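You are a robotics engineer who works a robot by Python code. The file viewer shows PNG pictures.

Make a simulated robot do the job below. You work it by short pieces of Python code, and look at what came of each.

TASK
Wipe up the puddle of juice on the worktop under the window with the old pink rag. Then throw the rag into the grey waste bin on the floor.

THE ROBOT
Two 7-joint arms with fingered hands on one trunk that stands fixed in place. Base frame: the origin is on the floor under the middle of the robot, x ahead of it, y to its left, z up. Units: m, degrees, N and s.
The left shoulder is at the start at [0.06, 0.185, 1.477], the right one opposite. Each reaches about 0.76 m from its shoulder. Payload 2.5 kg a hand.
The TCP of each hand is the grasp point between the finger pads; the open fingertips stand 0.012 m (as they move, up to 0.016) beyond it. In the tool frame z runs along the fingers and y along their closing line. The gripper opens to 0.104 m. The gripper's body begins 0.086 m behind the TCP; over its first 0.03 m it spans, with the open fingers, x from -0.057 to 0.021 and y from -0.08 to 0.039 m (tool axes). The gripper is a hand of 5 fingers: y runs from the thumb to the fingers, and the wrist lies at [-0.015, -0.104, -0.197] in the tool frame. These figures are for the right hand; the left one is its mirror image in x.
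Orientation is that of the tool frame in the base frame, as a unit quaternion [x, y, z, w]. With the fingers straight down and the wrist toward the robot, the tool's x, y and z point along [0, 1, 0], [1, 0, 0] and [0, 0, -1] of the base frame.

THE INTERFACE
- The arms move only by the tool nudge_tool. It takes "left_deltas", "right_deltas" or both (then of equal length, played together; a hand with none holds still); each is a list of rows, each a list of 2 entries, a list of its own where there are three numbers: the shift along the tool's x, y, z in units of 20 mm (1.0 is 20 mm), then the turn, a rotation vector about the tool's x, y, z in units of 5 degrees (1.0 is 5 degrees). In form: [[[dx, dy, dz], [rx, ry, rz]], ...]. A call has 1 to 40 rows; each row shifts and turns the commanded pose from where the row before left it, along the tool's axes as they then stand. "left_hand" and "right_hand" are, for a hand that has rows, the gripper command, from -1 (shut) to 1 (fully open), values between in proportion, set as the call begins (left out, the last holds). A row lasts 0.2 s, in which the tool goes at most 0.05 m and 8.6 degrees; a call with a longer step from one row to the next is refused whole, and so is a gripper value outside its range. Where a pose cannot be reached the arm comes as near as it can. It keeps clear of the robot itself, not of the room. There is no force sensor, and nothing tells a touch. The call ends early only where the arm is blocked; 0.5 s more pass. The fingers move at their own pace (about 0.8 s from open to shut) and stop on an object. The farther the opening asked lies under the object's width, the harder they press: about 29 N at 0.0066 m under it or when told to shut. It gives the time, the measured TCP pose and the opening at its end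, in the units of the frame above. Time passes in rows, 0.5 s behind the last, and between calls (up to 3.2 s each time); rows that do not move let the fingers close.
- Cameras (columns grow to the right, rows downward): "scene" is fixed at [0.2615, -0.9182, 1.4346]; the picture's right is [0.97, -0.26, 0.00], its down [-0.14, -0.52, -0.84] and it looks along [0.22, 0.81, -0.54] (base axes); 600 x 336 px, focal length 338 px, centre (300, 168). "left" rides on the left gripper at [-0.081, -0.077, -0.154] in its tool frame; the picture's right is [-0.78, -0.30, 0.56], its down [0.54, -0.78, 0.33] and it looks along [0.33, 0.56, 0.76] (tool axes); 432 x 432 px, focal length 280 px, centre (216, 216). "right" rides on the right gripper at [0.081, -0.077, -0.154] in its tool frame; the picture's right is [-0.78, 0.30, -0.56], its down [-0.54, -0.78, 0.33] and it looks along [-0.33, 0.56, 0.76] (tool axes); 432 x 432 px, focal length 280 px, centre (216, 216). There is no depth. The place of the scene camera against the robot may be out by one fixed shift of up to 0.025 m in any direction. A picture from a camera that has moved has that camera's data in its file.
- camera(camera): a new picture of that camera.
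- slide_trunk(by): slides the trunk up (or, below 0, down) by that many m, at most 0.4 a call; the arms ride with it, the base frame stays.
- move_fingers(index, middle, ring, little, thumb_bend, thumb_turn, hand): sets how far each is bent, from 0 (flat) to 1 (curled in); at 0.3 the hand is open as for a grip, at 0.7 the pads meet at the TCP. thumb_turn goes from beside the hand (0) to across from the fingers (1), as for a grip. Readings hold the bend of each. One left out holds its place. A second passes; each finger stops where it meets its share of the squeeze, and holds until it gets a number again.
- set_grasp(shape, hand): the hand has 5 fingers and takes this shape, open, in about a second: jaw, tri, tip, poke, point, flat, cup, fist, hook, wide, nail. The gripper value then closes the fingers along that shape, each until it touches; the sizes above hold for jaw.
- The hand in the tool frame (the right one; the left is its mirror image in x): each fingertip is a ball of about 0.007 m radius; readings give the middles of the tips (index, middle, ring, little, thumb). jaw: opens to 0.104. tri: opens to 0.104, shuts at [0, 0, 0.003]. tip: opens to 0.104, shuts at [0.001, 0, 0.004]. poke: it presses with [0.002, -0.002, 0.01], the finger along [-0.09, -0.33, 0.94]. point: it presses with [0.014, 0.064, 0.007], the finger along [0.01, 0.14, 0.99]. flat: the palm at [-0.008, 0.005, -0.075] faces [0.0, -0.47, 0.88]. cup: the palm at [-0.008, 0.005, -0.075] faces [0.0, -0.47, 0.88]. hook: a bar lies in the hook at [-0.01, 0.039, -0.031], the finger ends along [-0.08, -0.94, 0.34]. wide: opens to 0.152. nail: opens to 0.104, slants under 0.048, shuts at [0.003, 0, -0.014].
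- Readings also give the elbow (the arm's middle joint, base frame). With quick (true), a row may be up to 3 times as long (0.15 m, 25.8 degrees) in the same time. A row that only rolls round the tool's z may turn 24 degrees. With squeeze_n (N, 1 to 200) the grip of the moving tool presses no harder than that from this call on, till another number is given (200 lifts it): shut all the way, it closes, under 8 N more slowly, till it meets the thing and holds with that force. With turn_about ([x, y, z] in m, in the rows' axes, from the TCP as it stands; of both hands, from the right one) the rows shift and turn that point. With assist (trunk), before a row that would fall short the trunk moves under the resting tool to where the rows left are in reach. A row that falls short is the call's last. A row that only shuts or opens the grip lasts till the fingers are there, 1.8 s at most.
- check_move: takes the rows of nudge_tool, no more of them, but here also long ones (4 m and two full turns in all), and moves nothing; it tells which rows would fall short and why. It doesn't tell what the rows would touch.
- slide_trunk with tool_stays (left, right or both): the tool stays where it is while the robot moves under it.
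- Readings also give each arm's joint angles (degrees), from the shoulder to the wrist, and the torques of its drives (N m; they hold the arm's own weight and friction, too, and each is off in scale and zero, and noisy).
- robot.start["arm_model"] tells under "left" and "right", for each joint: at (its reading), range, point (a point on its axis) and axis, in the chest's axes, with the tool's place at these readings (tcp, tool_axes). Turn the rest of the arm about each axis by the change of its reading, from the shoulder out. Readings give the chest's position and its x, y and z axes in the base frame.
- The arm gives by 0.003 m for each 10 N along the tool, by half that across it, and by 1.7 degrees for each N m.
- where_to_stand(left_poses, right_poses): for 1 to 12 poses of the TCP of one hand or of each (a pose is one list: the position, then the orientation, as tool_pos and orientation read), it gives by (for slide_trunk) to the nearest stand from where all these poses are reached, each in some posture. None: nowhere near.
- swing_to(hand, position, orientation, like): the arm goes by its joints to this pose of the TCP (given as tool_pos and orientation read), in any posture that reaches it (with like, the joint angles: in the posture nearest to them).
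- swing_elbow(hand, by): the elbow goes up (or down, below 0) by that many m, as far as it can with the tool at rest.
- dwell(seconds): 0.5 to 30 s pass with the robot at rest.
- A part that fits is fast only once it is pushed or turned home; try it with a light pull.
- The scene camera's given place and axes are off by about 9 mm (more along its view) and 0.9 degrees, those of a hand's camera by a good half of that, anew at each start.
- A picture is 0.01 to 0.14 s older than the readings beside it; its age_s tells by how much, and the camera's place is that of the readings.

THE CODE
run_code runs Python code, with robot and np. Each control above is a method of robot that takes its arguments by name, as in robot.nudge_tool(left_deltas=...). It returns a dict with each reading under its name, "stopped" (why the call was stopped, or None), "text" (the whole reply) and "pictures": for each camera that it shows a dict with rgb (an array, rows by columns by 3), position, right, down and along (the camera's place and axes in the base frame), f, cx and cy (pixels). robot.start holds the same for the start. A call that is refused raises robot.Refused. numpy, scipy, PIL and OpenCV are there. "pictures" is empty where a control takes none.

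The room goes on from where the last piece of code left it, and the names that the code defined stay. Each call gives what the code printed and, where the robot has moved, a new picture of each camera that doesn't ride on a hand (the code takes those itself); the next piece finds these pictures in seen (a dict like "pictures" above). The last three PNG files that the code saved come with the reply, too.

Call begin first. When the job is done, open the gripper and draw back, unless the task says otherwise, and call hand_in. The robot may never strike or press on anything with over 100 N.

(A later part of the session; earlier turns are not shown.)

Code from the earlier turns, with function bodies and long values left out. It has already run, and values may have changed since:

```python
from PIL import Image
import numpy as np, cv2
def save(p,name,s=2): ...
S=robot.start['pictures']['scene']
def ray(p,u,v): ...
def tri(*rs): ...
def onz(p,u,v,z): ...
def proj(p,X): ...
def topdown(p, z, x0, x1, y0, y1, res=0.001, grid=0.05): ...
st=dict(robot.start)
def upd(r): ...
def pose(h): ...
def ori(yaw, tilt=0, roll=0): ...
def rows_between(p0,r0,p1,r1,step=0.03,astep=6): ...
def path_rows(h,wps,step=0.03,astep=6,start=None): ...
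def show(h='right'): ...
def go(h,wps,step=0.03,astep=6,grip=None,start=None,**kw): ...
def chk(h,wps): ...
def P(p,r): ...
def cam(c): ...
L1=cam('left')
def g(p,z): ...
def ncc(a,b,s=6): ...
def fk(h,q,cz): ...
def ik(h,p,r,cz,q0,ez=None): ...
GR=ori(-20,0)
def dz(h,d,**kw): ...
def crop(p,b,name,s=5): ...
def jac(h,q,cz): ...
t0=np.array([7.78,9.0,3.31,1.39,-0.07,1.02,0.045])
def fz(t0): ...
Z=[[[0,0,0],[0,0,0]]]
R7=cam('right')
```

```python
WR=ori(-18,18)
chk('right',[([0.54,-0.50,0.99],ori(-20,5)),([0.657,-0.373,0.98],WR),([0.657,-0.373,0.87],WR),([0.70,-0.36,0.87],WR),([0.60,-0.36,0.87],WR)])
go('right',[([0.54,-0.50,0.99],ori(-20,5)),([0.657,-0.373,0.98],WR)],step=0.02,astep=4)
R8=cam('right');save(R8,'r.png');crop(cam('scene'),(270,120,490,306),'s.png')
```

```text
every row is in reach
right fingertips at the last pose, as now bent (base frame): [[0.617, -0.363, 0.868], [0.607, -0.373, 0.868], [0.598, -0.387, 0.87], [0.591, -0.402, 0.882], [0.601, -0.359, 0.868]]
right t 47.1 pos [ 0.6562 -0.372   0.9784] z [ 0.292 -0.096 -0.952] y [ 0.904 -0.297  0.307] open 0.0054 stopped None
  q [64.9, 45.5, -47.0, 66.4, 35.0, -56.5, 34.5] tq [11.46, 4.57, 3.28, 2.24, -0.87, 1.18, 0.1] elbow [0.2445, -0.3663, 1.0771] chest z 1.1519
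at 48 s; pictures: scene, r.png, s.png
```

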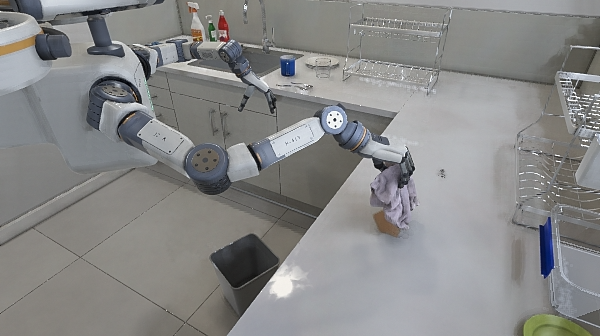

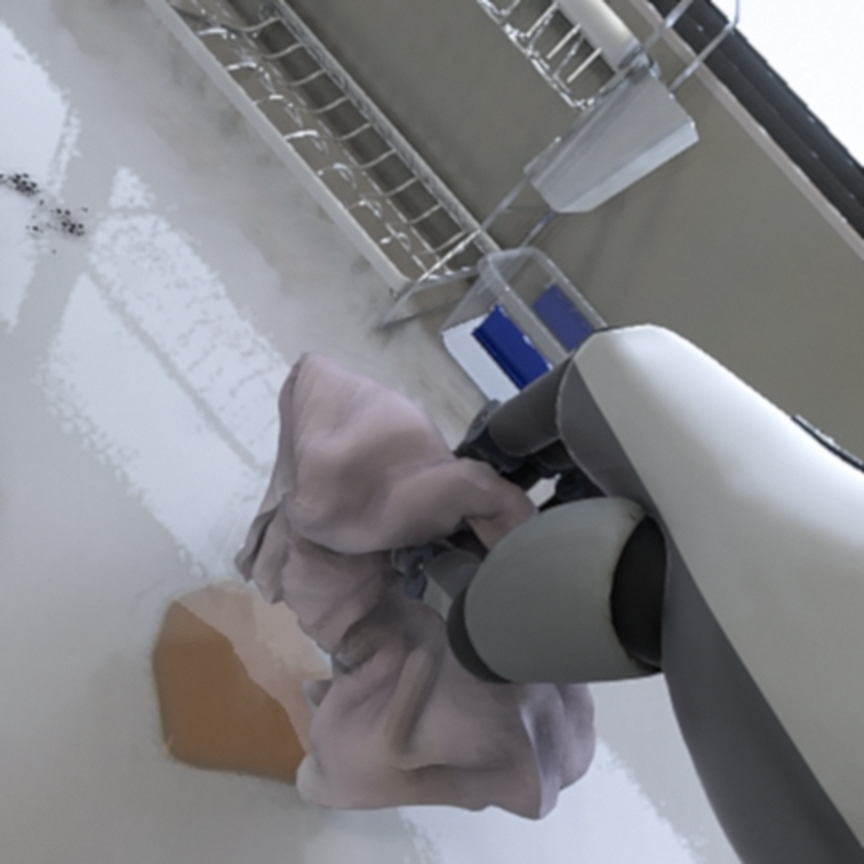

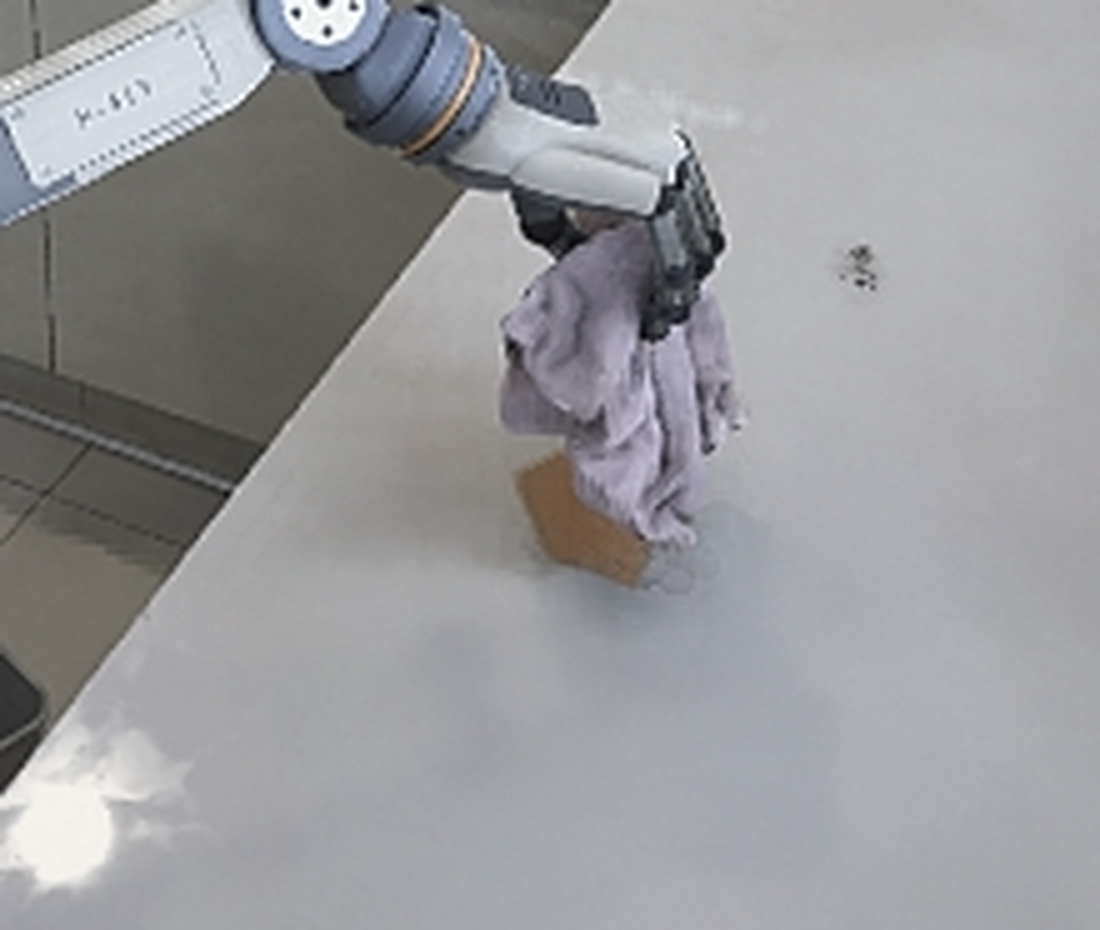

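```python
PC=np.array([0.655,-0.365])
go('right',[([*PC,0.90],WR)],step=0.01)
T=[]
for i in range(3):
    dz('right',-0.004);T.append(st['right_joint torques']);print(st['right_tool_pos'],st['right_joint torques'])
t1=np.mean(T,0)
for i in range(10):
    dz('right',-0.003);f=fz(t1);print(st['right_tool_pos'],st['right_joint torques'],f,st['right_opening'])
    if f>2.5 or st['right_tool_pos'][2]<0.863:break
R8=cam('right');save(R8,'r.png');crop(cam('scene'),(270,120,490,306),'s.png')
```

```text
right t 49.8 pos [ 0.6575 -0.3656  0.9005] z [ 0.292 -0.096 -0.952] y [ 0.905 -0.296  0.307] open 0.0055 stopped None
  q [56.4, 42.9, -47.4, 63.0, 28.7, -47.3, 39.8] tq [12.11, 4.28, 3.01, 1.91, -0.68, 0.99, 0.02] elbow [0.2433, -0.3568, 1.0481] chest z 1.1519
[0.6574, -0.3659, 0.8973] [11.57, 4.65, 2.94, 2.04, -0.78, 0.96, 0.02]
[0.6572, -0.367, 0.891] [11.19, 5.49, 3.07, 2.25, -0.8, 0.85, 0.09]
[0.656, -0.3658, 0.8873] [11.11, 4.24, 3.0, 2.07, -0.71, 0.97, 0.06]
[0.6573, -0.3654, 0.8848] [11.61, 4.52, 2.87, 2.09, -0.76, 0.97, 0.03] -0.1 0.0055
[0.6579, -0.3669, 0.8822] [11.14, 4.3, 2.96, 2.02, -0.76, 0.98, 0.1] -0.1 0.0055
[0.6568, -0.3651, 0.8782] [11.11, 4.37, 2.91, 2.06, -0.73, 0.94, 0.09] 0.1 0.0055
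[0.6573, -0.3655, 0.8749] [11.03, 4.42, 2.88, 2.06, -0.75, 0.95, 0.09] 0.1 0.0054
[0.6568, -0.3661, 0.872] [10.9, 4.43, 2.88, 2.04, -0.69, 0.91, 0.09] 0.4 0.0055
[0.6572, -0.3658, 0.8701] [11.19, 5.07, 2.72, 1.77, -0.51, 0.89, 0.08] 0.9 0.0055
[0.657, -0.3667, 0.8664] [10.42, 4.32, 2.74, 1.81, -0.66, 0.78, 0.07] 1.2 0.0055
[0.6571, -0.366, 0.865] [9.65, 4.5, 2.45, 1.83, -0.52, 0.52, 0.07] 2.8 0.0055
at 56 s; pictures: scene, r.png, s.png
```

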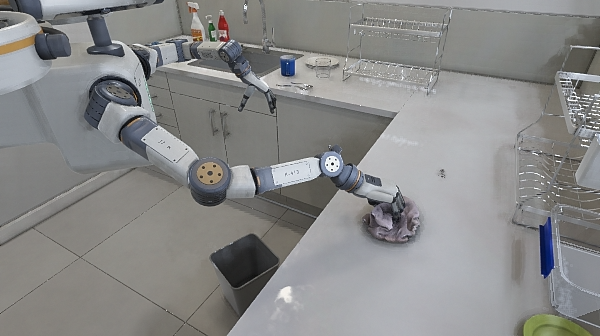

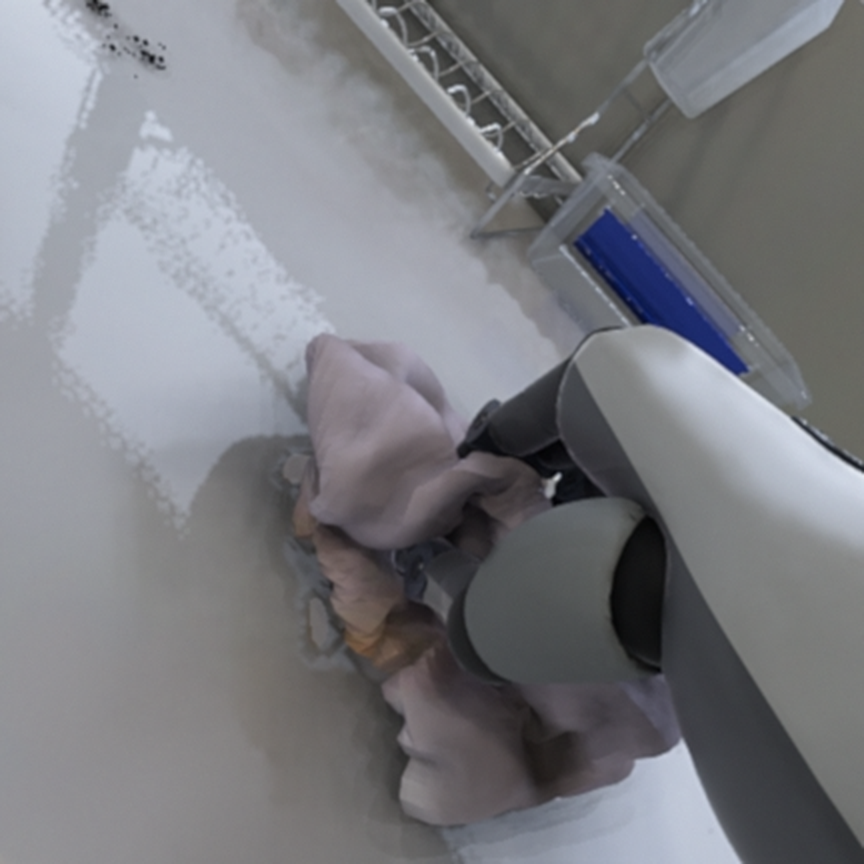

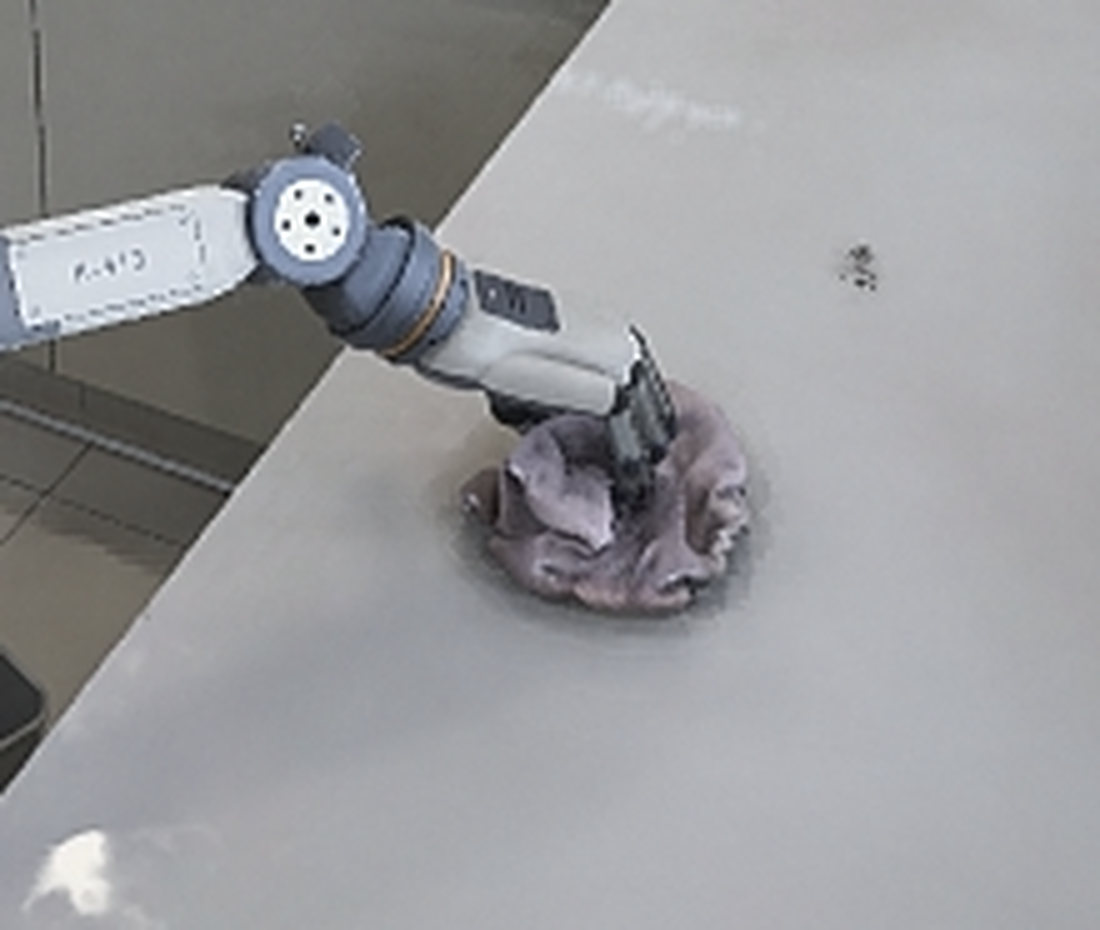

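```python
dz('right',0.002)
p0,_=pose('right');zw=p0[2]
def spiral(c,r0,r1,turns,n,z,a0=np.pi/2):
    return [([c[0]+(r0+(r1-r0)*s)*np.cos(a0+2*np.pi*turns*s),c[1]+(r0+(r1-r0)*s)*np.sin(a0+2*np.pi*turns*s),z],None) for s in np.linspace(0,1,n+1)[1:]]
go('right',spiral(PC,0,0.04,1.5,30,zw),step=0.012,start=(p0,WR));print(fz(t1),st['right_opening'])
R8=cam('right');save(R8,'r.png');crop(cam('scene'),(270,120,490,306),'s.png')
```

```text
right t 63.2 pos [ 0.6553 -0.4053  0.8661] z [ 0.291 -0.099 -0.952] y [ 0.905 -0.295  0.307] open 0.0055 stopped None
  q [55.1, 42.8, -47.9, 52.8, 33.6, -37.2, 33.3] tq [11.85, 4.79, 2.76, 1.95, -0.41, 1.11, 0.01] elbow [0.2434, -0.3593, 1.0433] chest z 1.1513
-0.1 0.0055
at 63 s; pictures: scene, r.png, s.png
```

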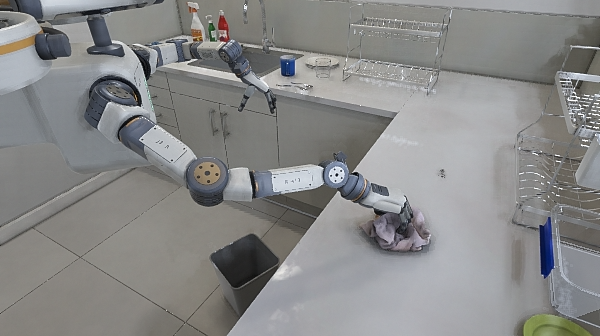

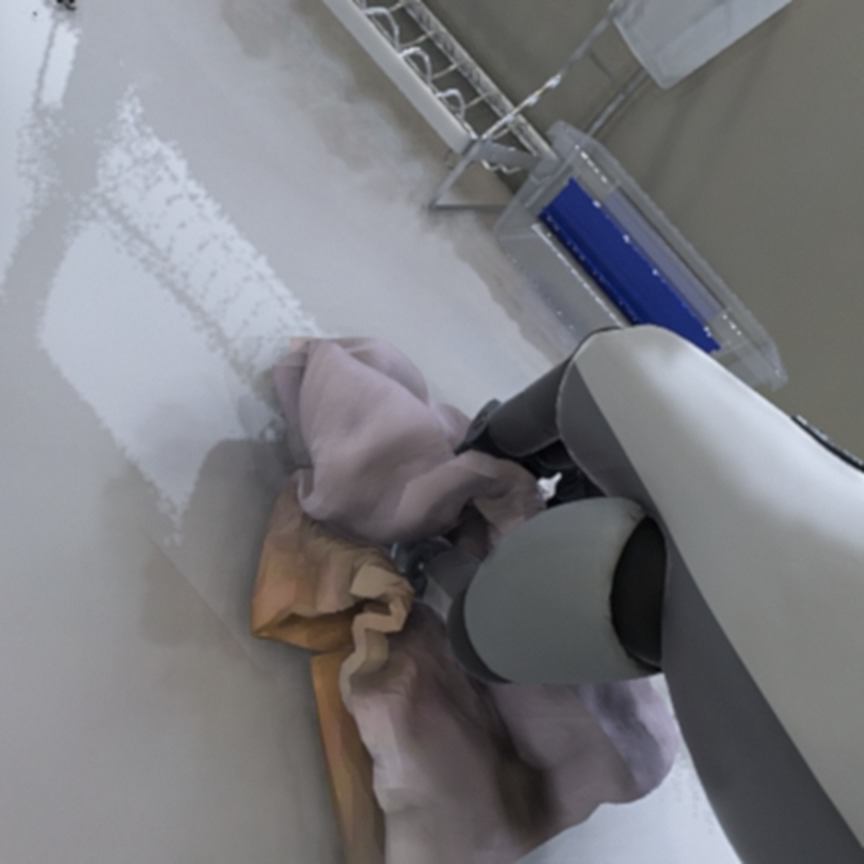

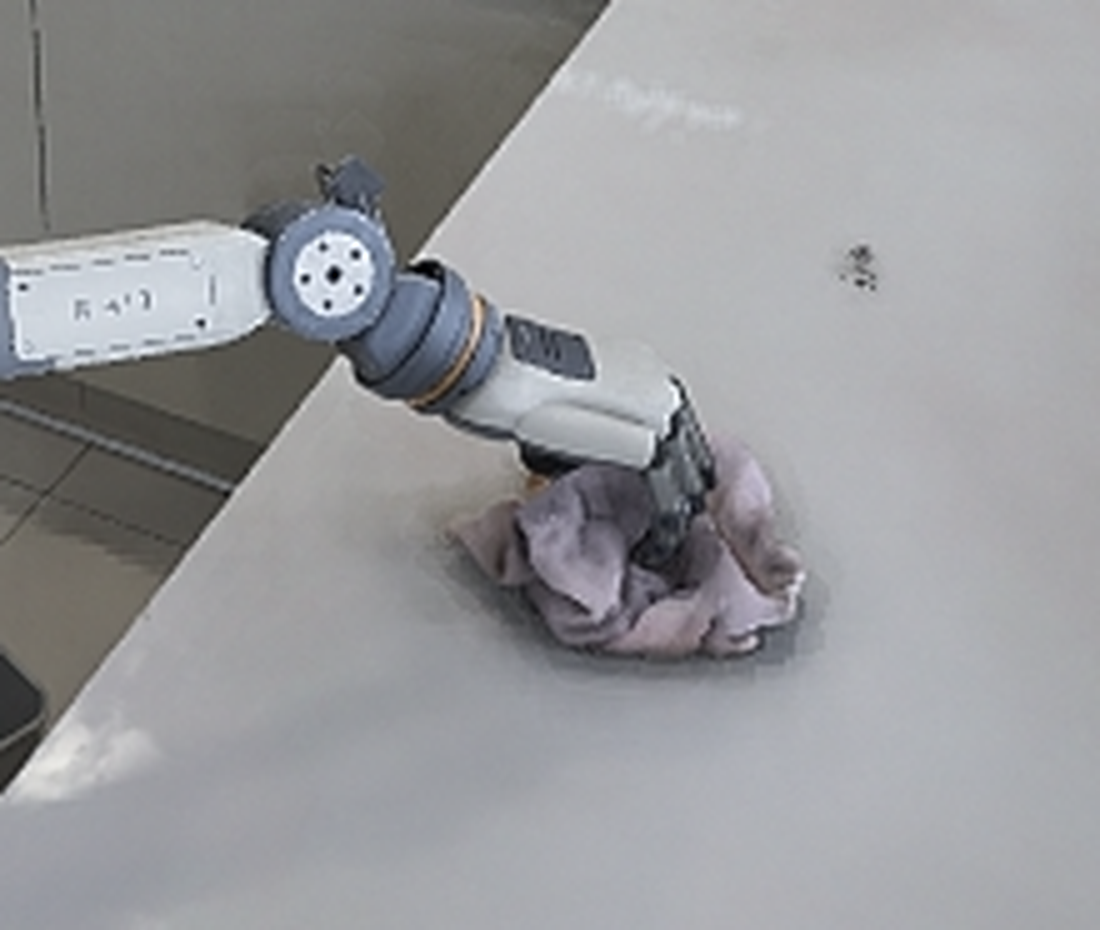

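```python
p0,_=pose('right')
go('right',spiral(PC,0.04,0.045,1,22,p0[2]-0.001,a0=-np.pi/2)+spiral(PC,0.045,0.0,0.75,14,p0[2]-0.001,a0=-np.pi/2),step=0.014,start=(p0,WR));print(fz(t1),st['right_opening'])
go('right',[([*PC,1.0],WR)],step=0.015)
R9=cam('right');save(R9,'r1.png')
go('right',[([0.60,-0.48,1.01],ori(-20,10))],step=0.015)
R10=cam('right');save(R10,'r.png');S2=cam('scene');crop(S2,(270,120,490,306),'s.png')
```

```text
right t 70.8 pos [ 0.6557 -0.3666  0.8633] z [ 0.293 -0.098 -0.951] y [ 0.904 -0.296  0.309] open 0.0055 stopped None
  q [55.5, 42.5, -53.3, 59.5, 27.5, -41.2, 44.9] tq [11.78, 4.47, 2.9, 1.96, -0.7, 0.89, 0.05] elbow [0.24, -0.3559, 1.0413] chest z 1.1514
0.3 0.0055
right t 73.2 pos [ 0.6537 -0.3634  1.0009] z [ 0.292 -0.095 -0.952] y [ 0.906 -0.291  0.307] open 0.0055 stopped None
  q [68.2, 46.3, -49.0, 68.5, 36.8, -59.5, 34.9] tq [12.37, 3.03, 3.39, 1.74, -0.69, 1.0, 0.01] elbow [0.2444, -0.3694, 1.0892] chest z 1.1514
right t 76.3 pos [ 0.6002 -0.4788  1.0101] z [ 0.161 -0.06  -0.985] y [ 0.927 -0.333  0.172] open 0.0054 stopped None
  q [71.5, 55.4, -45.1, 57.0, 53.2, -62.1, 14.2] tq [11.03, 3.73, 2.96, 2.19, -0.46, 1.07, 0.1] elbow [0.2202, -0.3983, 1.1147] chest z 1.1543
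at 77 s; pictures: scene, r1.png, r.png, s.png
```

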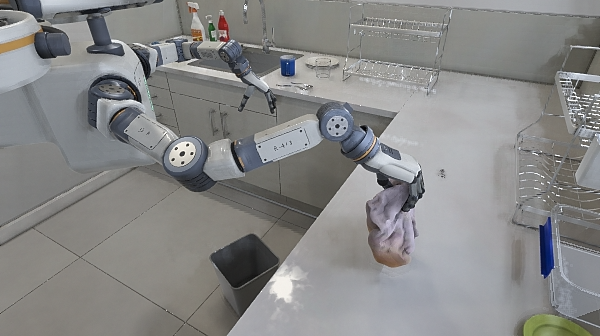

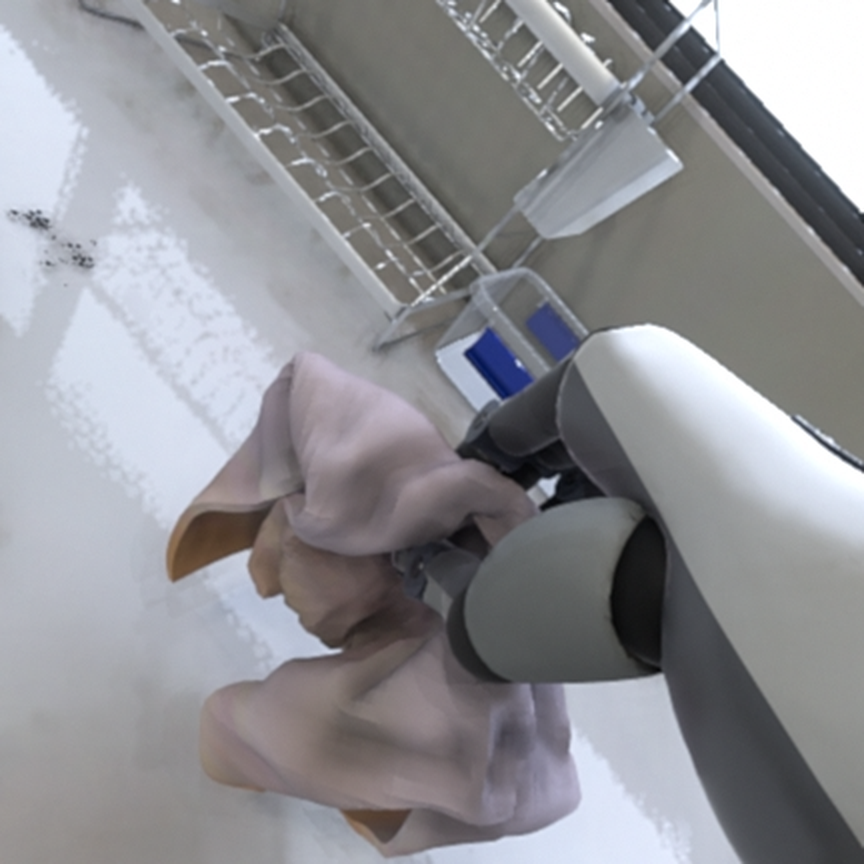

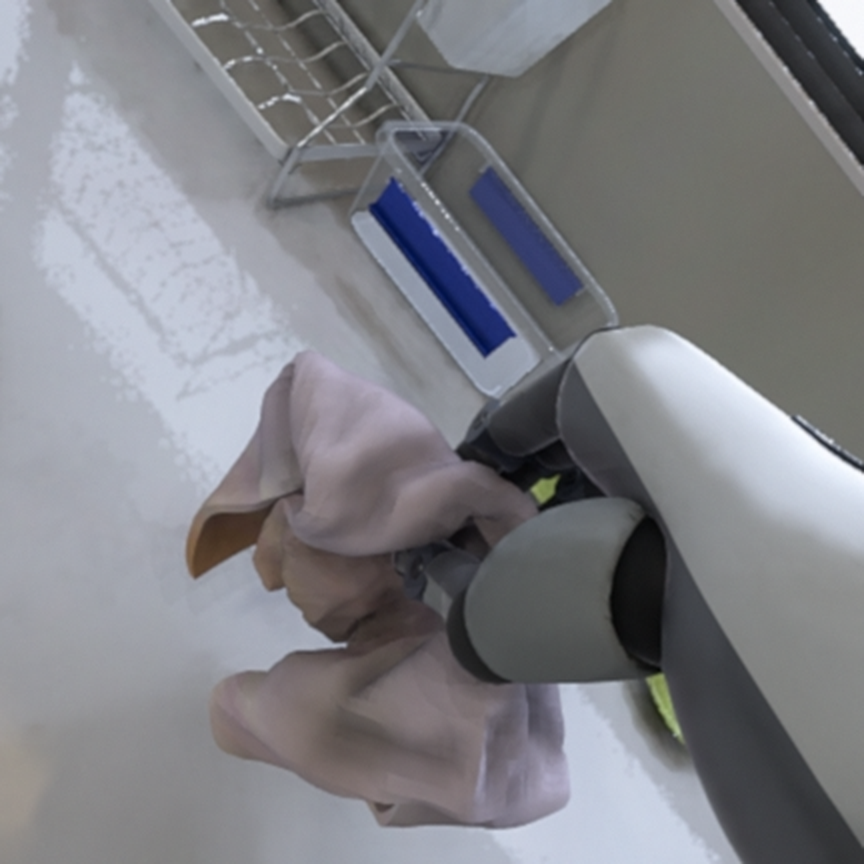

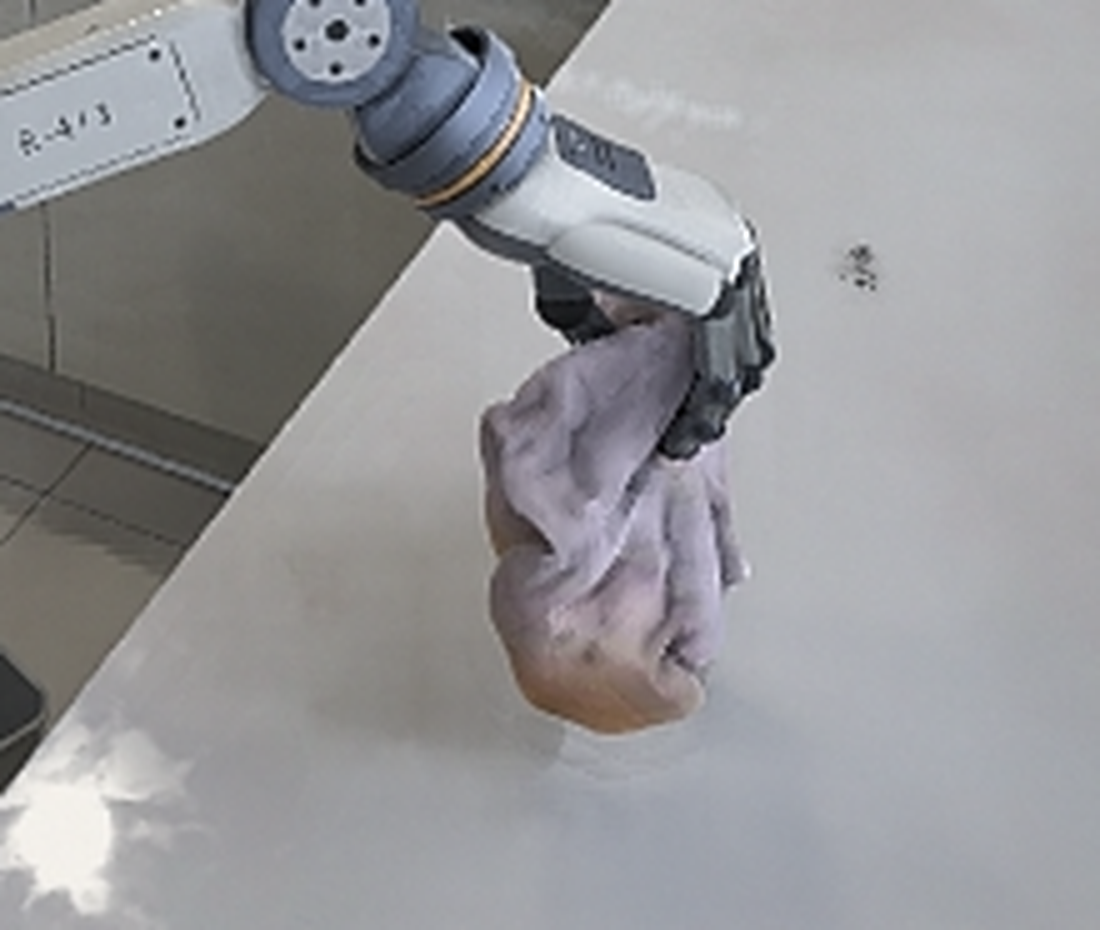

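```python
go('right',[([0.47,-0.50,1.02],ori(-15,10))],step=0.015)
R11=cam('right');S3=cam('scene')
def enh(im,k=4):
    im=im.astype(np.float32);m=np.median(im.reshape(-1,3),0);return np.clip((im-m)*k+128,0,255).astype(np.uint8)
bx=(0.52,0.80,-0.52,-0.24)
a=[topdown(p,0.85,*bx,res=0.0006,grid=0) for p in (S,S3,R11,R10)]
Image.fromarray(np.vstack([np.hstack(a),np.hstack([enh(x) for x in a])])).save('td.png');save(R11,'r.png')
```

```text
right t 81.7 pos [ 0.4703 -0.5008  1.0192] z [ 0.164 -0.048 -0.985] y [ 0.95  -0.262  0.171] open 0.0054 stopped None
  q [49.3, 90.8, -41.2, 89.6, 77.3, -52.9, 17.9] tq [6.53, 8.71, 4.44, 0.31, -0.29, 0.99, 0.01] elbow [0.077, -0.4526, 1.1596] chest z 1.1543
at 82 s; pictures: scene, td.png, r.png
```

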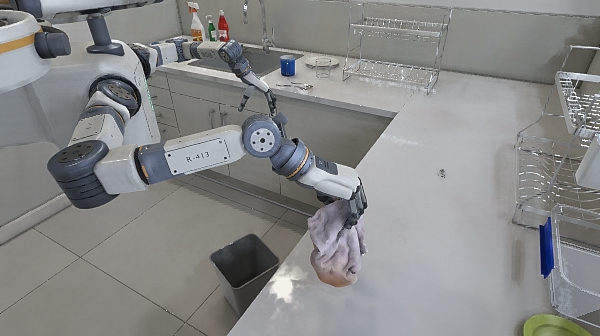

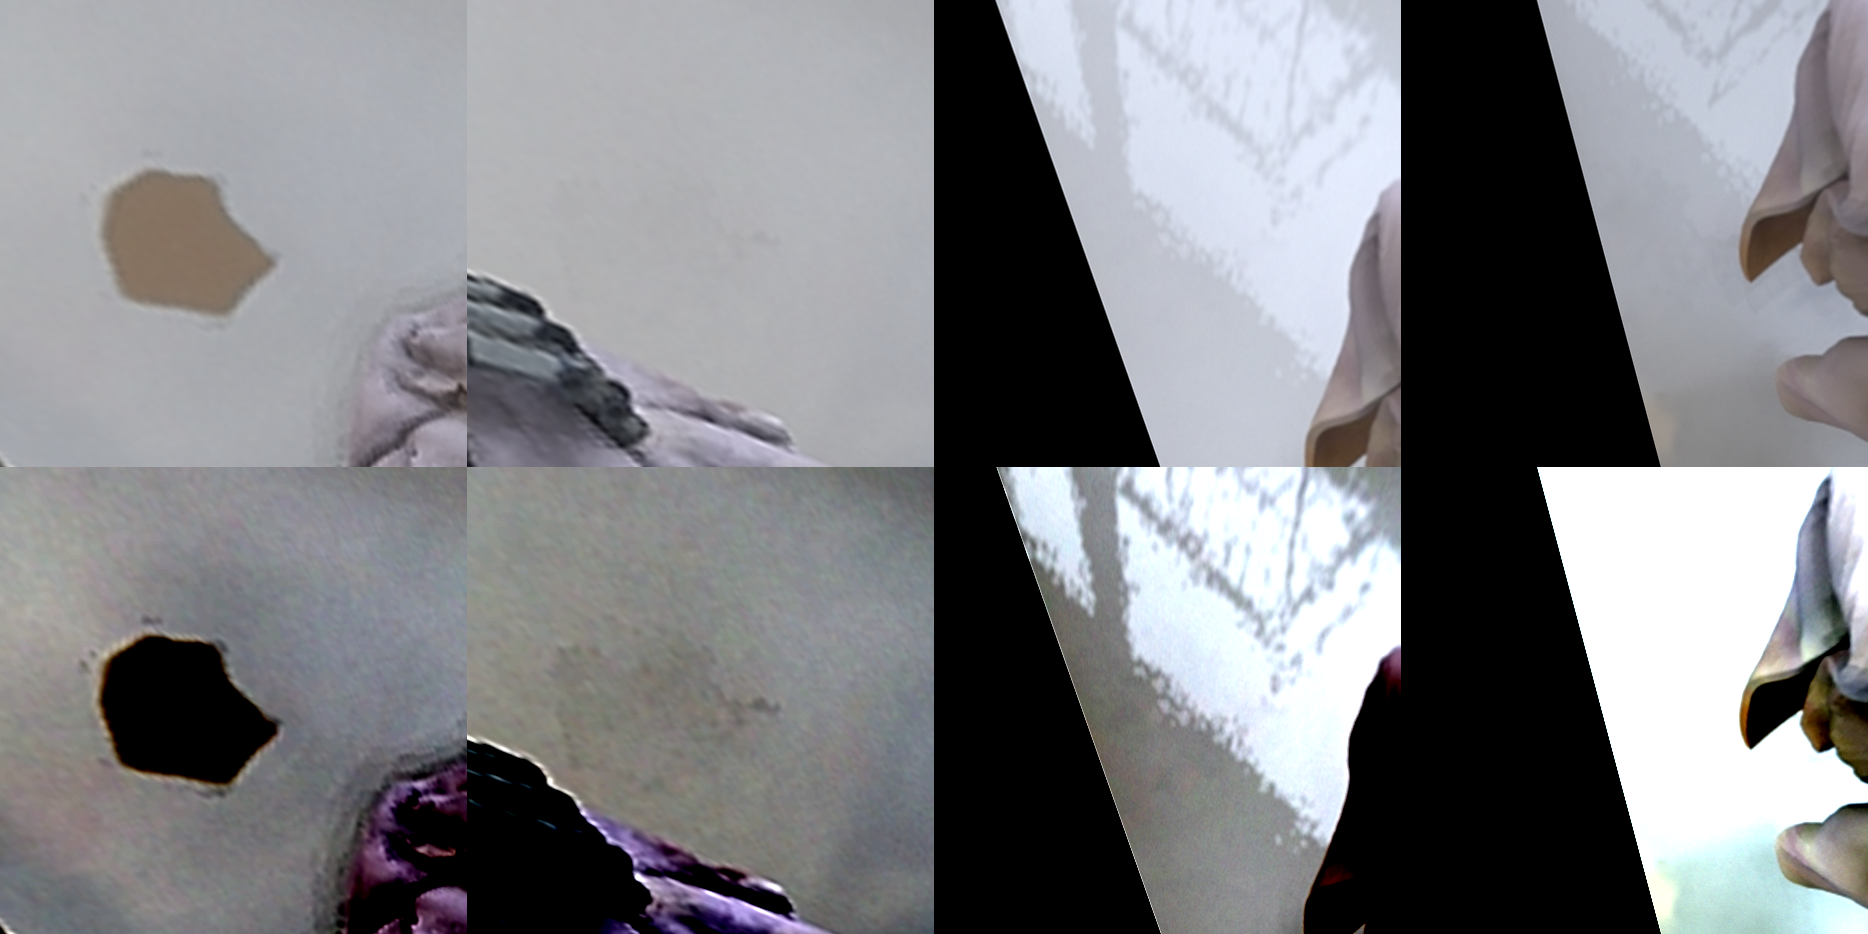

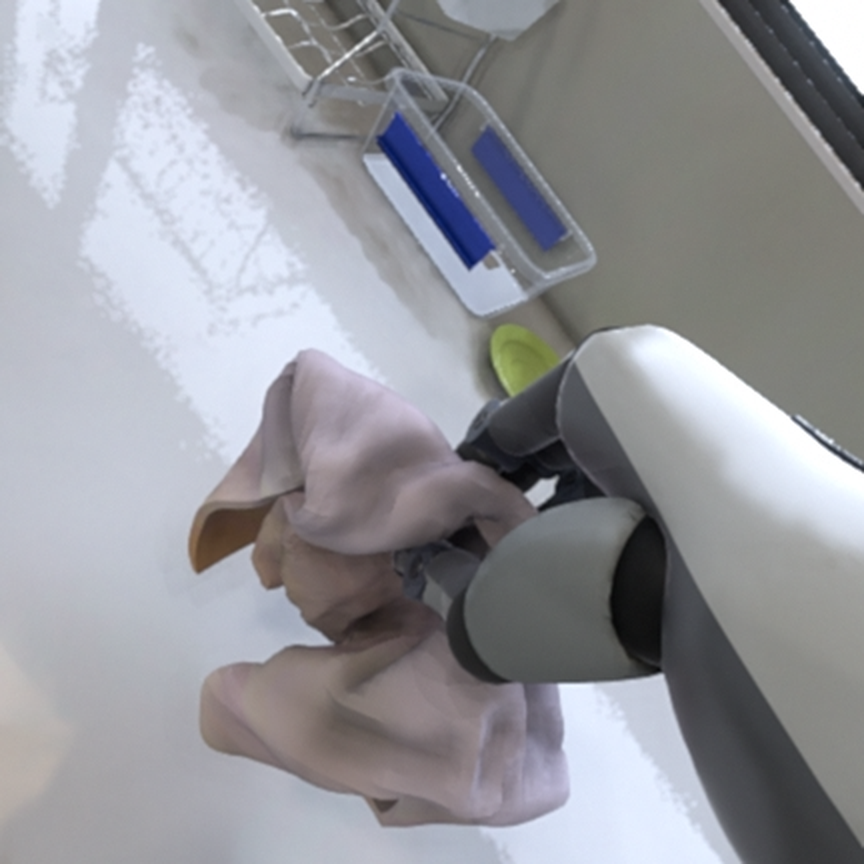

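```python
go('right',[([0.44,-0.42,1.02],ori(-8,10))],step=0.015)
R12=cam('right');save(R12,'r.png')
Ss=[cam('scene') for i in range(3)]
a=[topdown(p,0.85,*bx,res=0.0006,grid=0) for p in (S3,Ss[0],Ss[2],R12)]
Image.fromarray(np.vstack([np.hstack(a),np.hstack([enh(x) for x in a])])).save('td.png')
```

```text
right t 84.8 pos [ 0.4399 -0.422   1.0206] z [ 0.181 -0.017 -0.983] y [ 0.974 -0.137  0.182] open 0.0051 stopped None
  q [48.6, 100.7, -44.7, 109.7, 78.7, -47.7, 27.5] tq [4.31, 8.11, 4.15, -0.26, -0.35, 1.06, 0.01] elbow [0.0428, -0.4511, 1.183] chest z 1.15
at 86 s; pictures: scene, r.png, td.png
```

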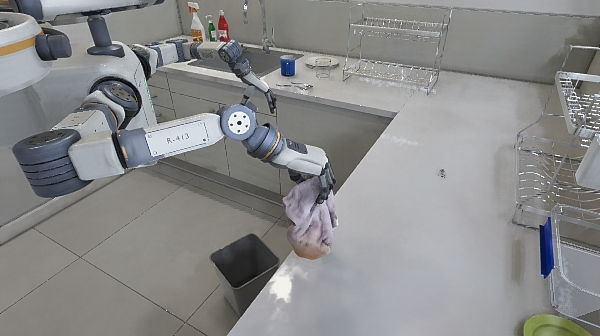

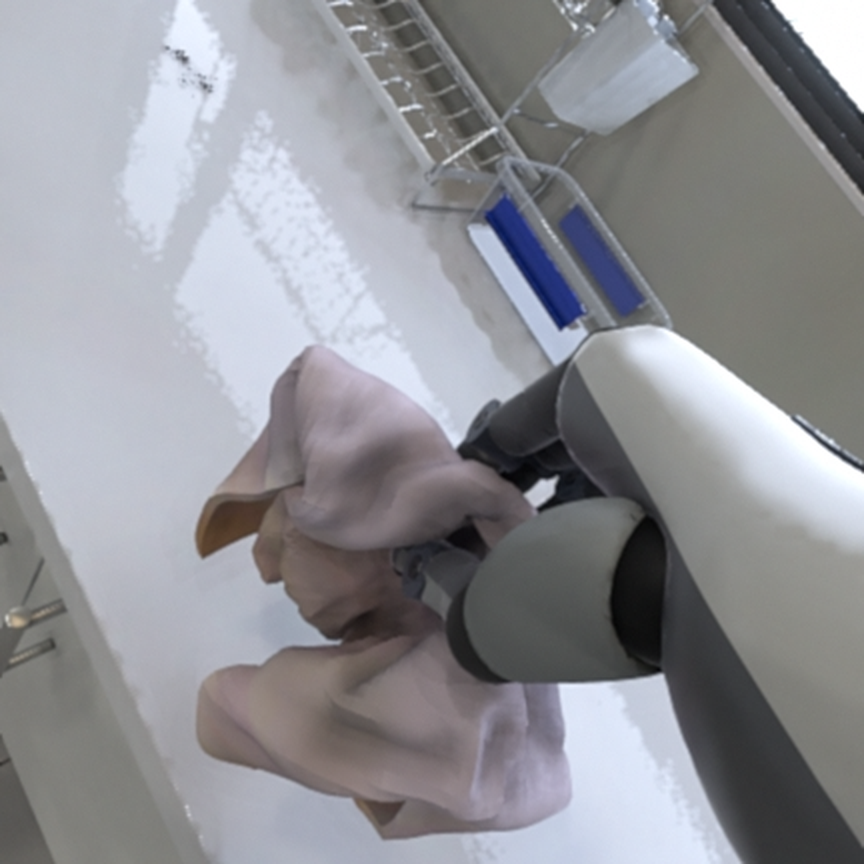

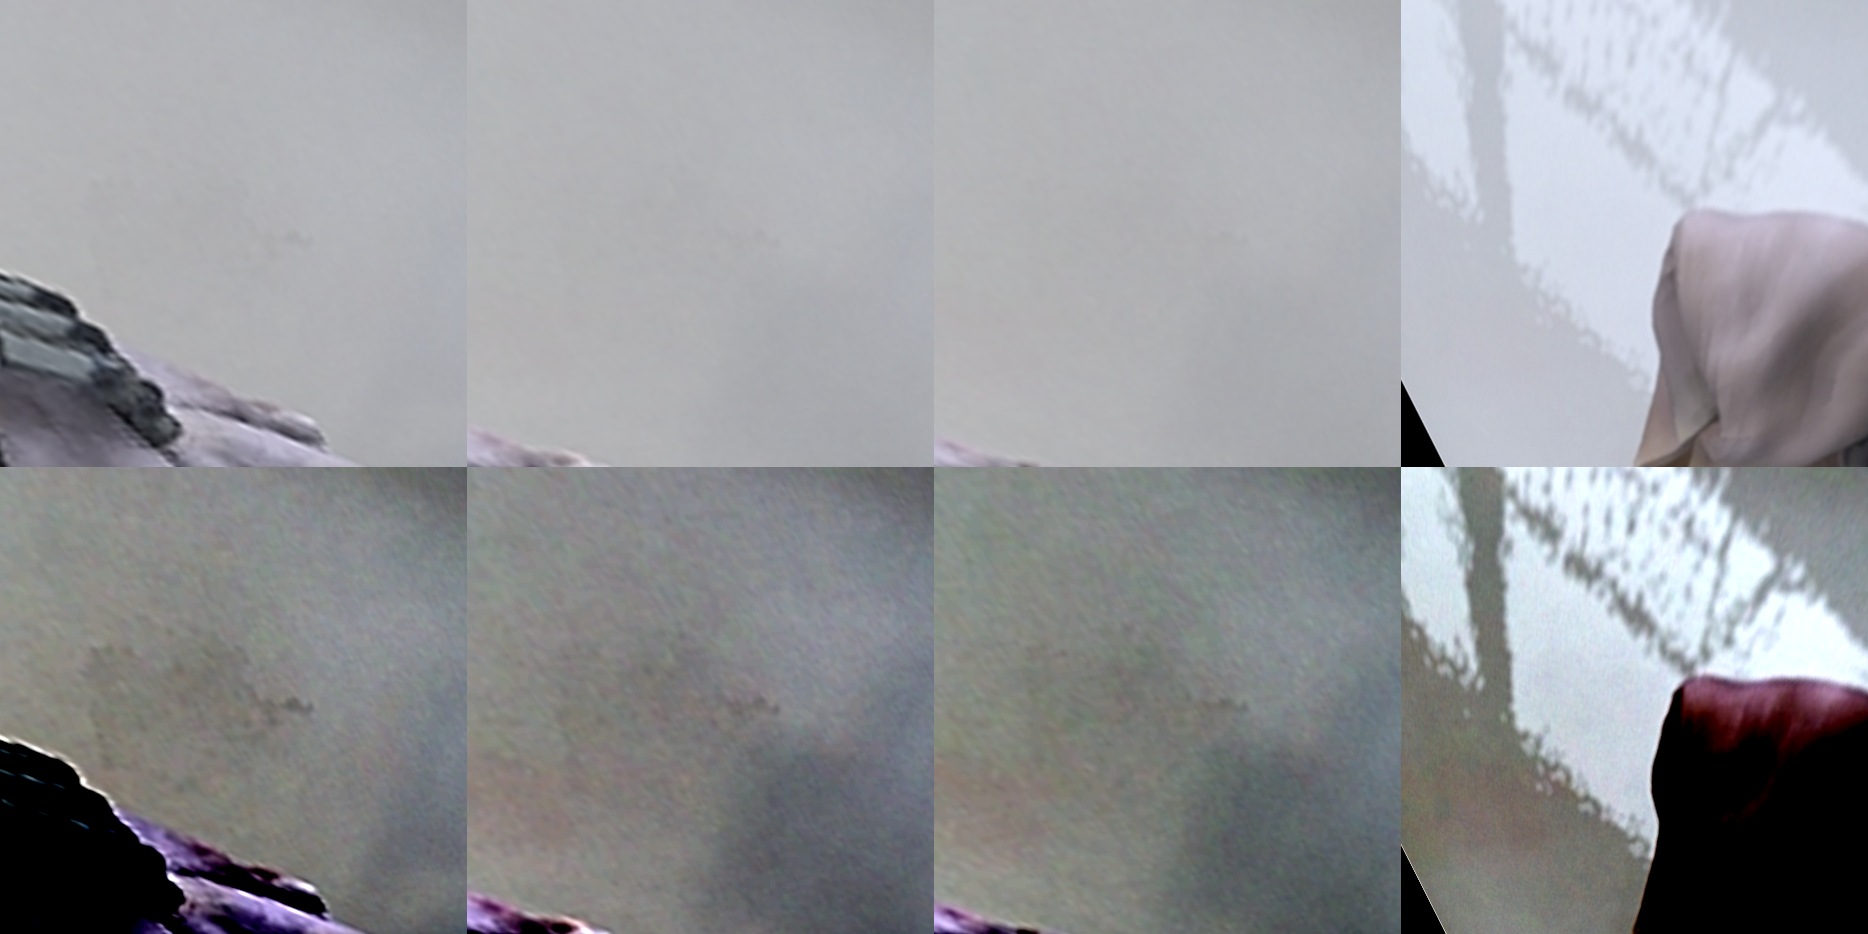

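```python
for z in [0.30,0.32,0.34]:
    print(z,[onz(L1,u/2,v/2,z)[:2] for u,v in [(684,601),(779,494),(826,717)]],[onz(S,u/3,v/3,z)[:2] for u,v in [(755,698),(840,778),(628,770),(708,867)]])
chk('left',[([0.30,0.50,0.95],ori(35,0))])
go('left',[([0.30,0.50,0.95],ori(35,0))],step=0.03)
chk('right',[([0.44,-0.20,1.0],ori(10,10)),([0.40,0.0,0.90],ori(35,5)),([0.31,0.11,0.70],ori(50,0))])
```

```text
0.3 [array([0.3689, 0.2635]), array([0.4454, 0.064 ]), array([0.1668, 0.1819])] [array([0.3477, 0.2872]), array([0.443 , 0.0906]), array([0.1466, 0.1862]), array([ 0.2417, -0.0138])]
0.32 [array([0.369 , 0.2609]), array([0.444 , 0.0655]), array([0.171, 0.181])] [array([0.3462, 0.2659]), array([0.4398, 0.0729]), array([0.1486, 0.1668]), array([ 0.242 , -0.0297])]
0.34 [array([0.3691, 0.2583]), array([0.4425, 0.067 ]), array([0.1752, 0.1801])] [array([0.3446, 0.2447]), array([0.4366, 0.0551]), array([0.1506, 0.1473]), array([ 0.2424, -0.0456])]
every row is in reach
left fingertips at the last pose, as now bent (base frame): [[0.352, 0.529, 0.947], [0.343, 0.543, 0.946], [0.334, 0.558, 0.95], [0.323, 0.568, 0.969], [0.252, 0.467, 0.948]]
left t 90.8 pos [0.3025 0.5006 0.9504] z [-0.002  0.001 -1.   ] y [ 0.819  0.573 -0.001] open 0.1038 stopped None
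  q [64.4, 120.1, -76.0, 118.3, 70.5, -48.0, 46.8] tq [1.68, 4.49, 4.68, -0.72, -0.33, 0.58, 0.11] elbow [-0.0454, 0.4276, 1.2077] chest z 1.1496
every row is in reach
right fingertips at the last pose, as now bent (base frame): [[0.318, 0.125, 0.695], [0.324, 0.112, 0.697], [0.334, 0.1, 0.7], [0.346, 0.091, 0.712], [0.308, 0.114, 0.7]]
at 91 s; pictures: scene
```

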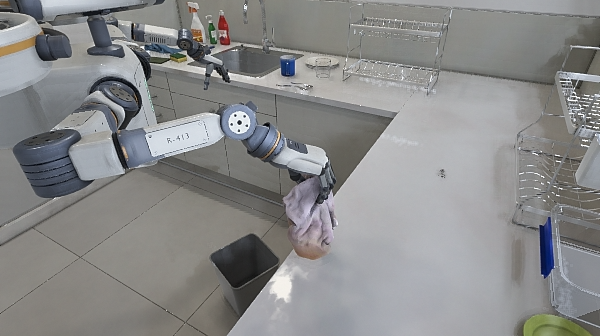

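```python
go('right',[([0.44,-0.20,1.0],ori(10,10)),([0.40,0.0,0.90],ori(35,5)),([0.315,0.115,0.70],ori(50,0))],step=0.025,astep=4)
R13=cam('right');save(R13,'r.png');save(cam('scene'),'s.png',2.5)
```

```text
right t 97.1 pos [0.3156 0.1157 0.6988] z [ 0.005  0.009 -1.   ] y [0.643 0.766 0.01 ] open 0.0047 stopped None
  q [35.9, 13.6, -87.6, 95.5, 12.6, -54.7, 42.0] tq [6.24, -3.85, 2.5, 3.18, -0.77, 0.6, 0.06] elbow [0.2152, -0.2311, 0.9369] chest z 1.152
at 98 s; pictures: scene, r.png, s.png
```

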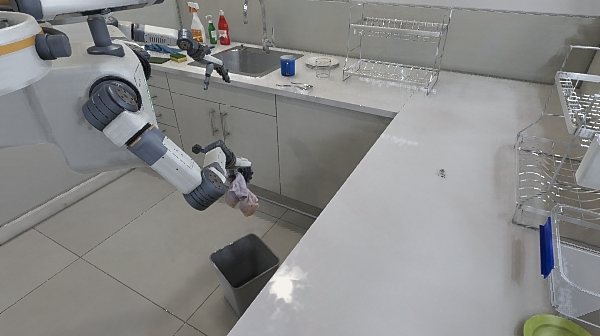

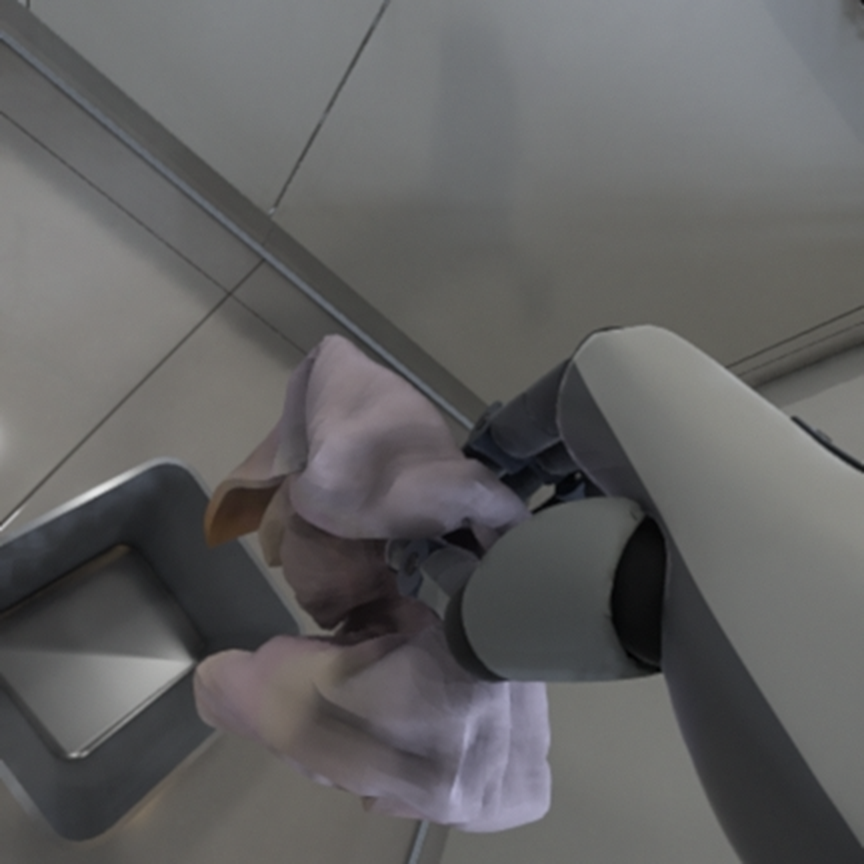

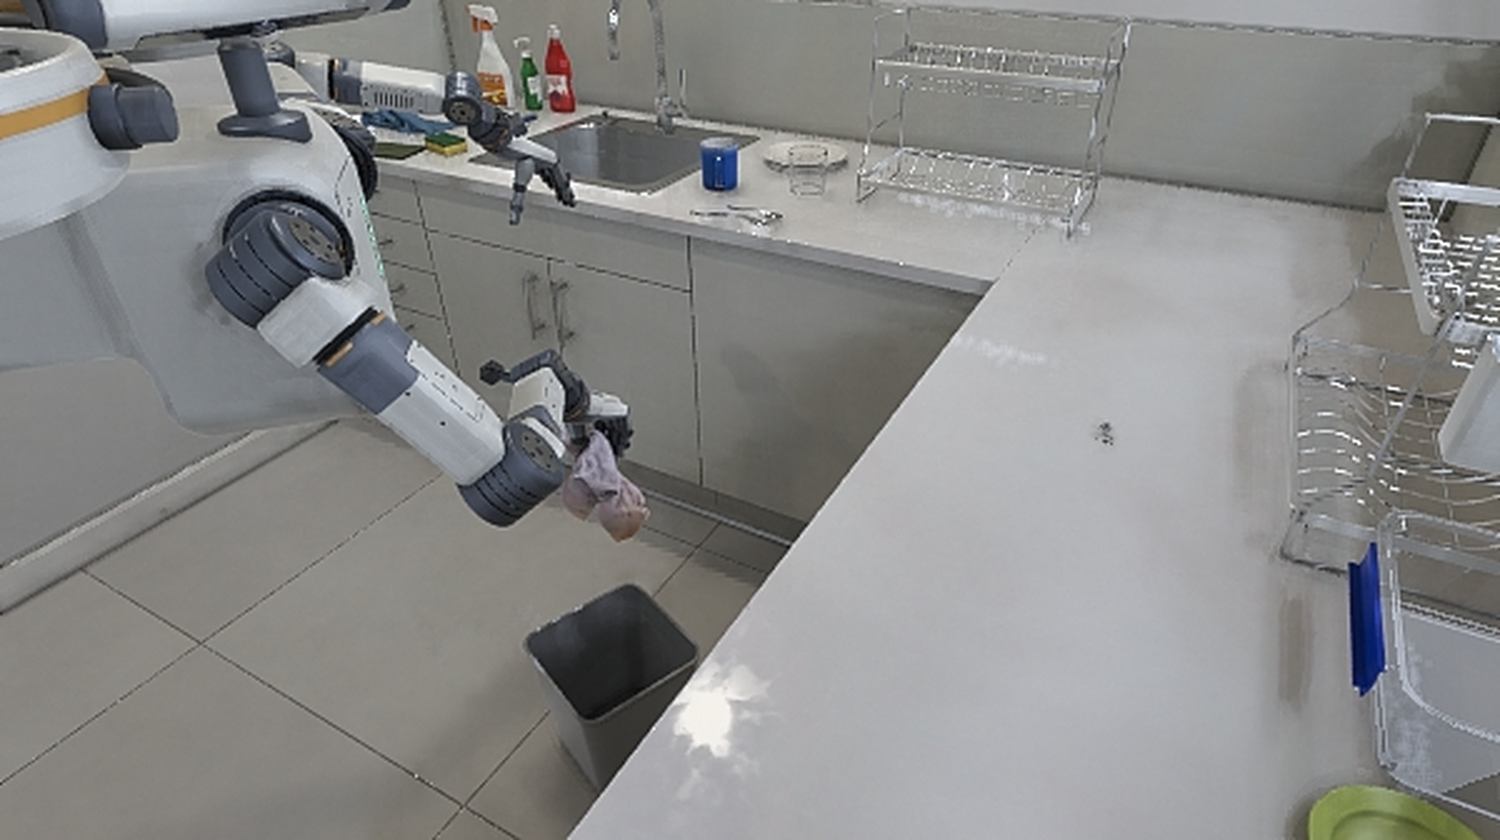

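```python
print(tri(ray(R13,172/2,458/2),ray(L1,684/2,601/2),ray(S,755/3,699/3)))
for z in [0.30,0.32]:
    print(z,[onz(R13,u/2,v/2,z)[:2] for u,v in [(172,458),(75,842),(0,540),(0,770),(300,630),(200,750)]])
upd(robot.slide_trunk(by=-0.20));show();show('left')
R14=cam('right');save(R14,'r.png');crop(cam('scene'),(150,150,350,336),'s.png')
Image.fromarray(np.hstack([topdown(p,0.32,0.1,0.52,-0.1,0.34,res=0.0008) for p in (L1,R13,R14)])).save('td.png')
```

```text
(array([0.3511, 0.2667, 0.31  ]), [0.0135, 0.0184, 0.0071])
0.3 [array([0.3396, 0.2692]), array([ 0.2276, -0.0118]), array([0.2041, 0.2175]), array([0.1899, 0.0535]), array([0.4263, 0.0804]), array([0.3197, 0.0133])]
0.32 [array([0.3347, 0.2634]), array([ 0.2268, -0.0075]), array([0.2041, 0.2135]), array([0.1904, 0.0555]), array([0.4183, 0.0814]), array([0.3156, 0.0167])]
right t 102.3 pos [0.3163 0.1164 0.5007] z [ 0.005  0.007 -1.   ] y [0.643 0.766 0.008] open 0.0047 stopped None
  q [36.0, 13.5, -87.8, 95.0, 12.5, -54.4, 42.2] tq [6.26, -4.13, 2.44, 2.81, -0.75, 0.85, 0.05] elbow [0.2198, -0.227, 0.7358] chest z 0.9539
left t 102.3 pos [0.3019 0.4998 0.7509] z [-0.002  0.001 -1.   ] y [ 0.819  0.573 -0.001] open 0.1038 stopped None
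  q [66.0, 119.8, -77.5, 118.4, 69.6, -48.3, 46.9] tq [0.93, 3.59, 4.34, -0.68, -0.54, 0.61, 0.16] elbow [-0.0455, 0.4291, 1.0062] chest z 0.9539
at 103 s; pictures: scene, r.png, s.png, td.png
```

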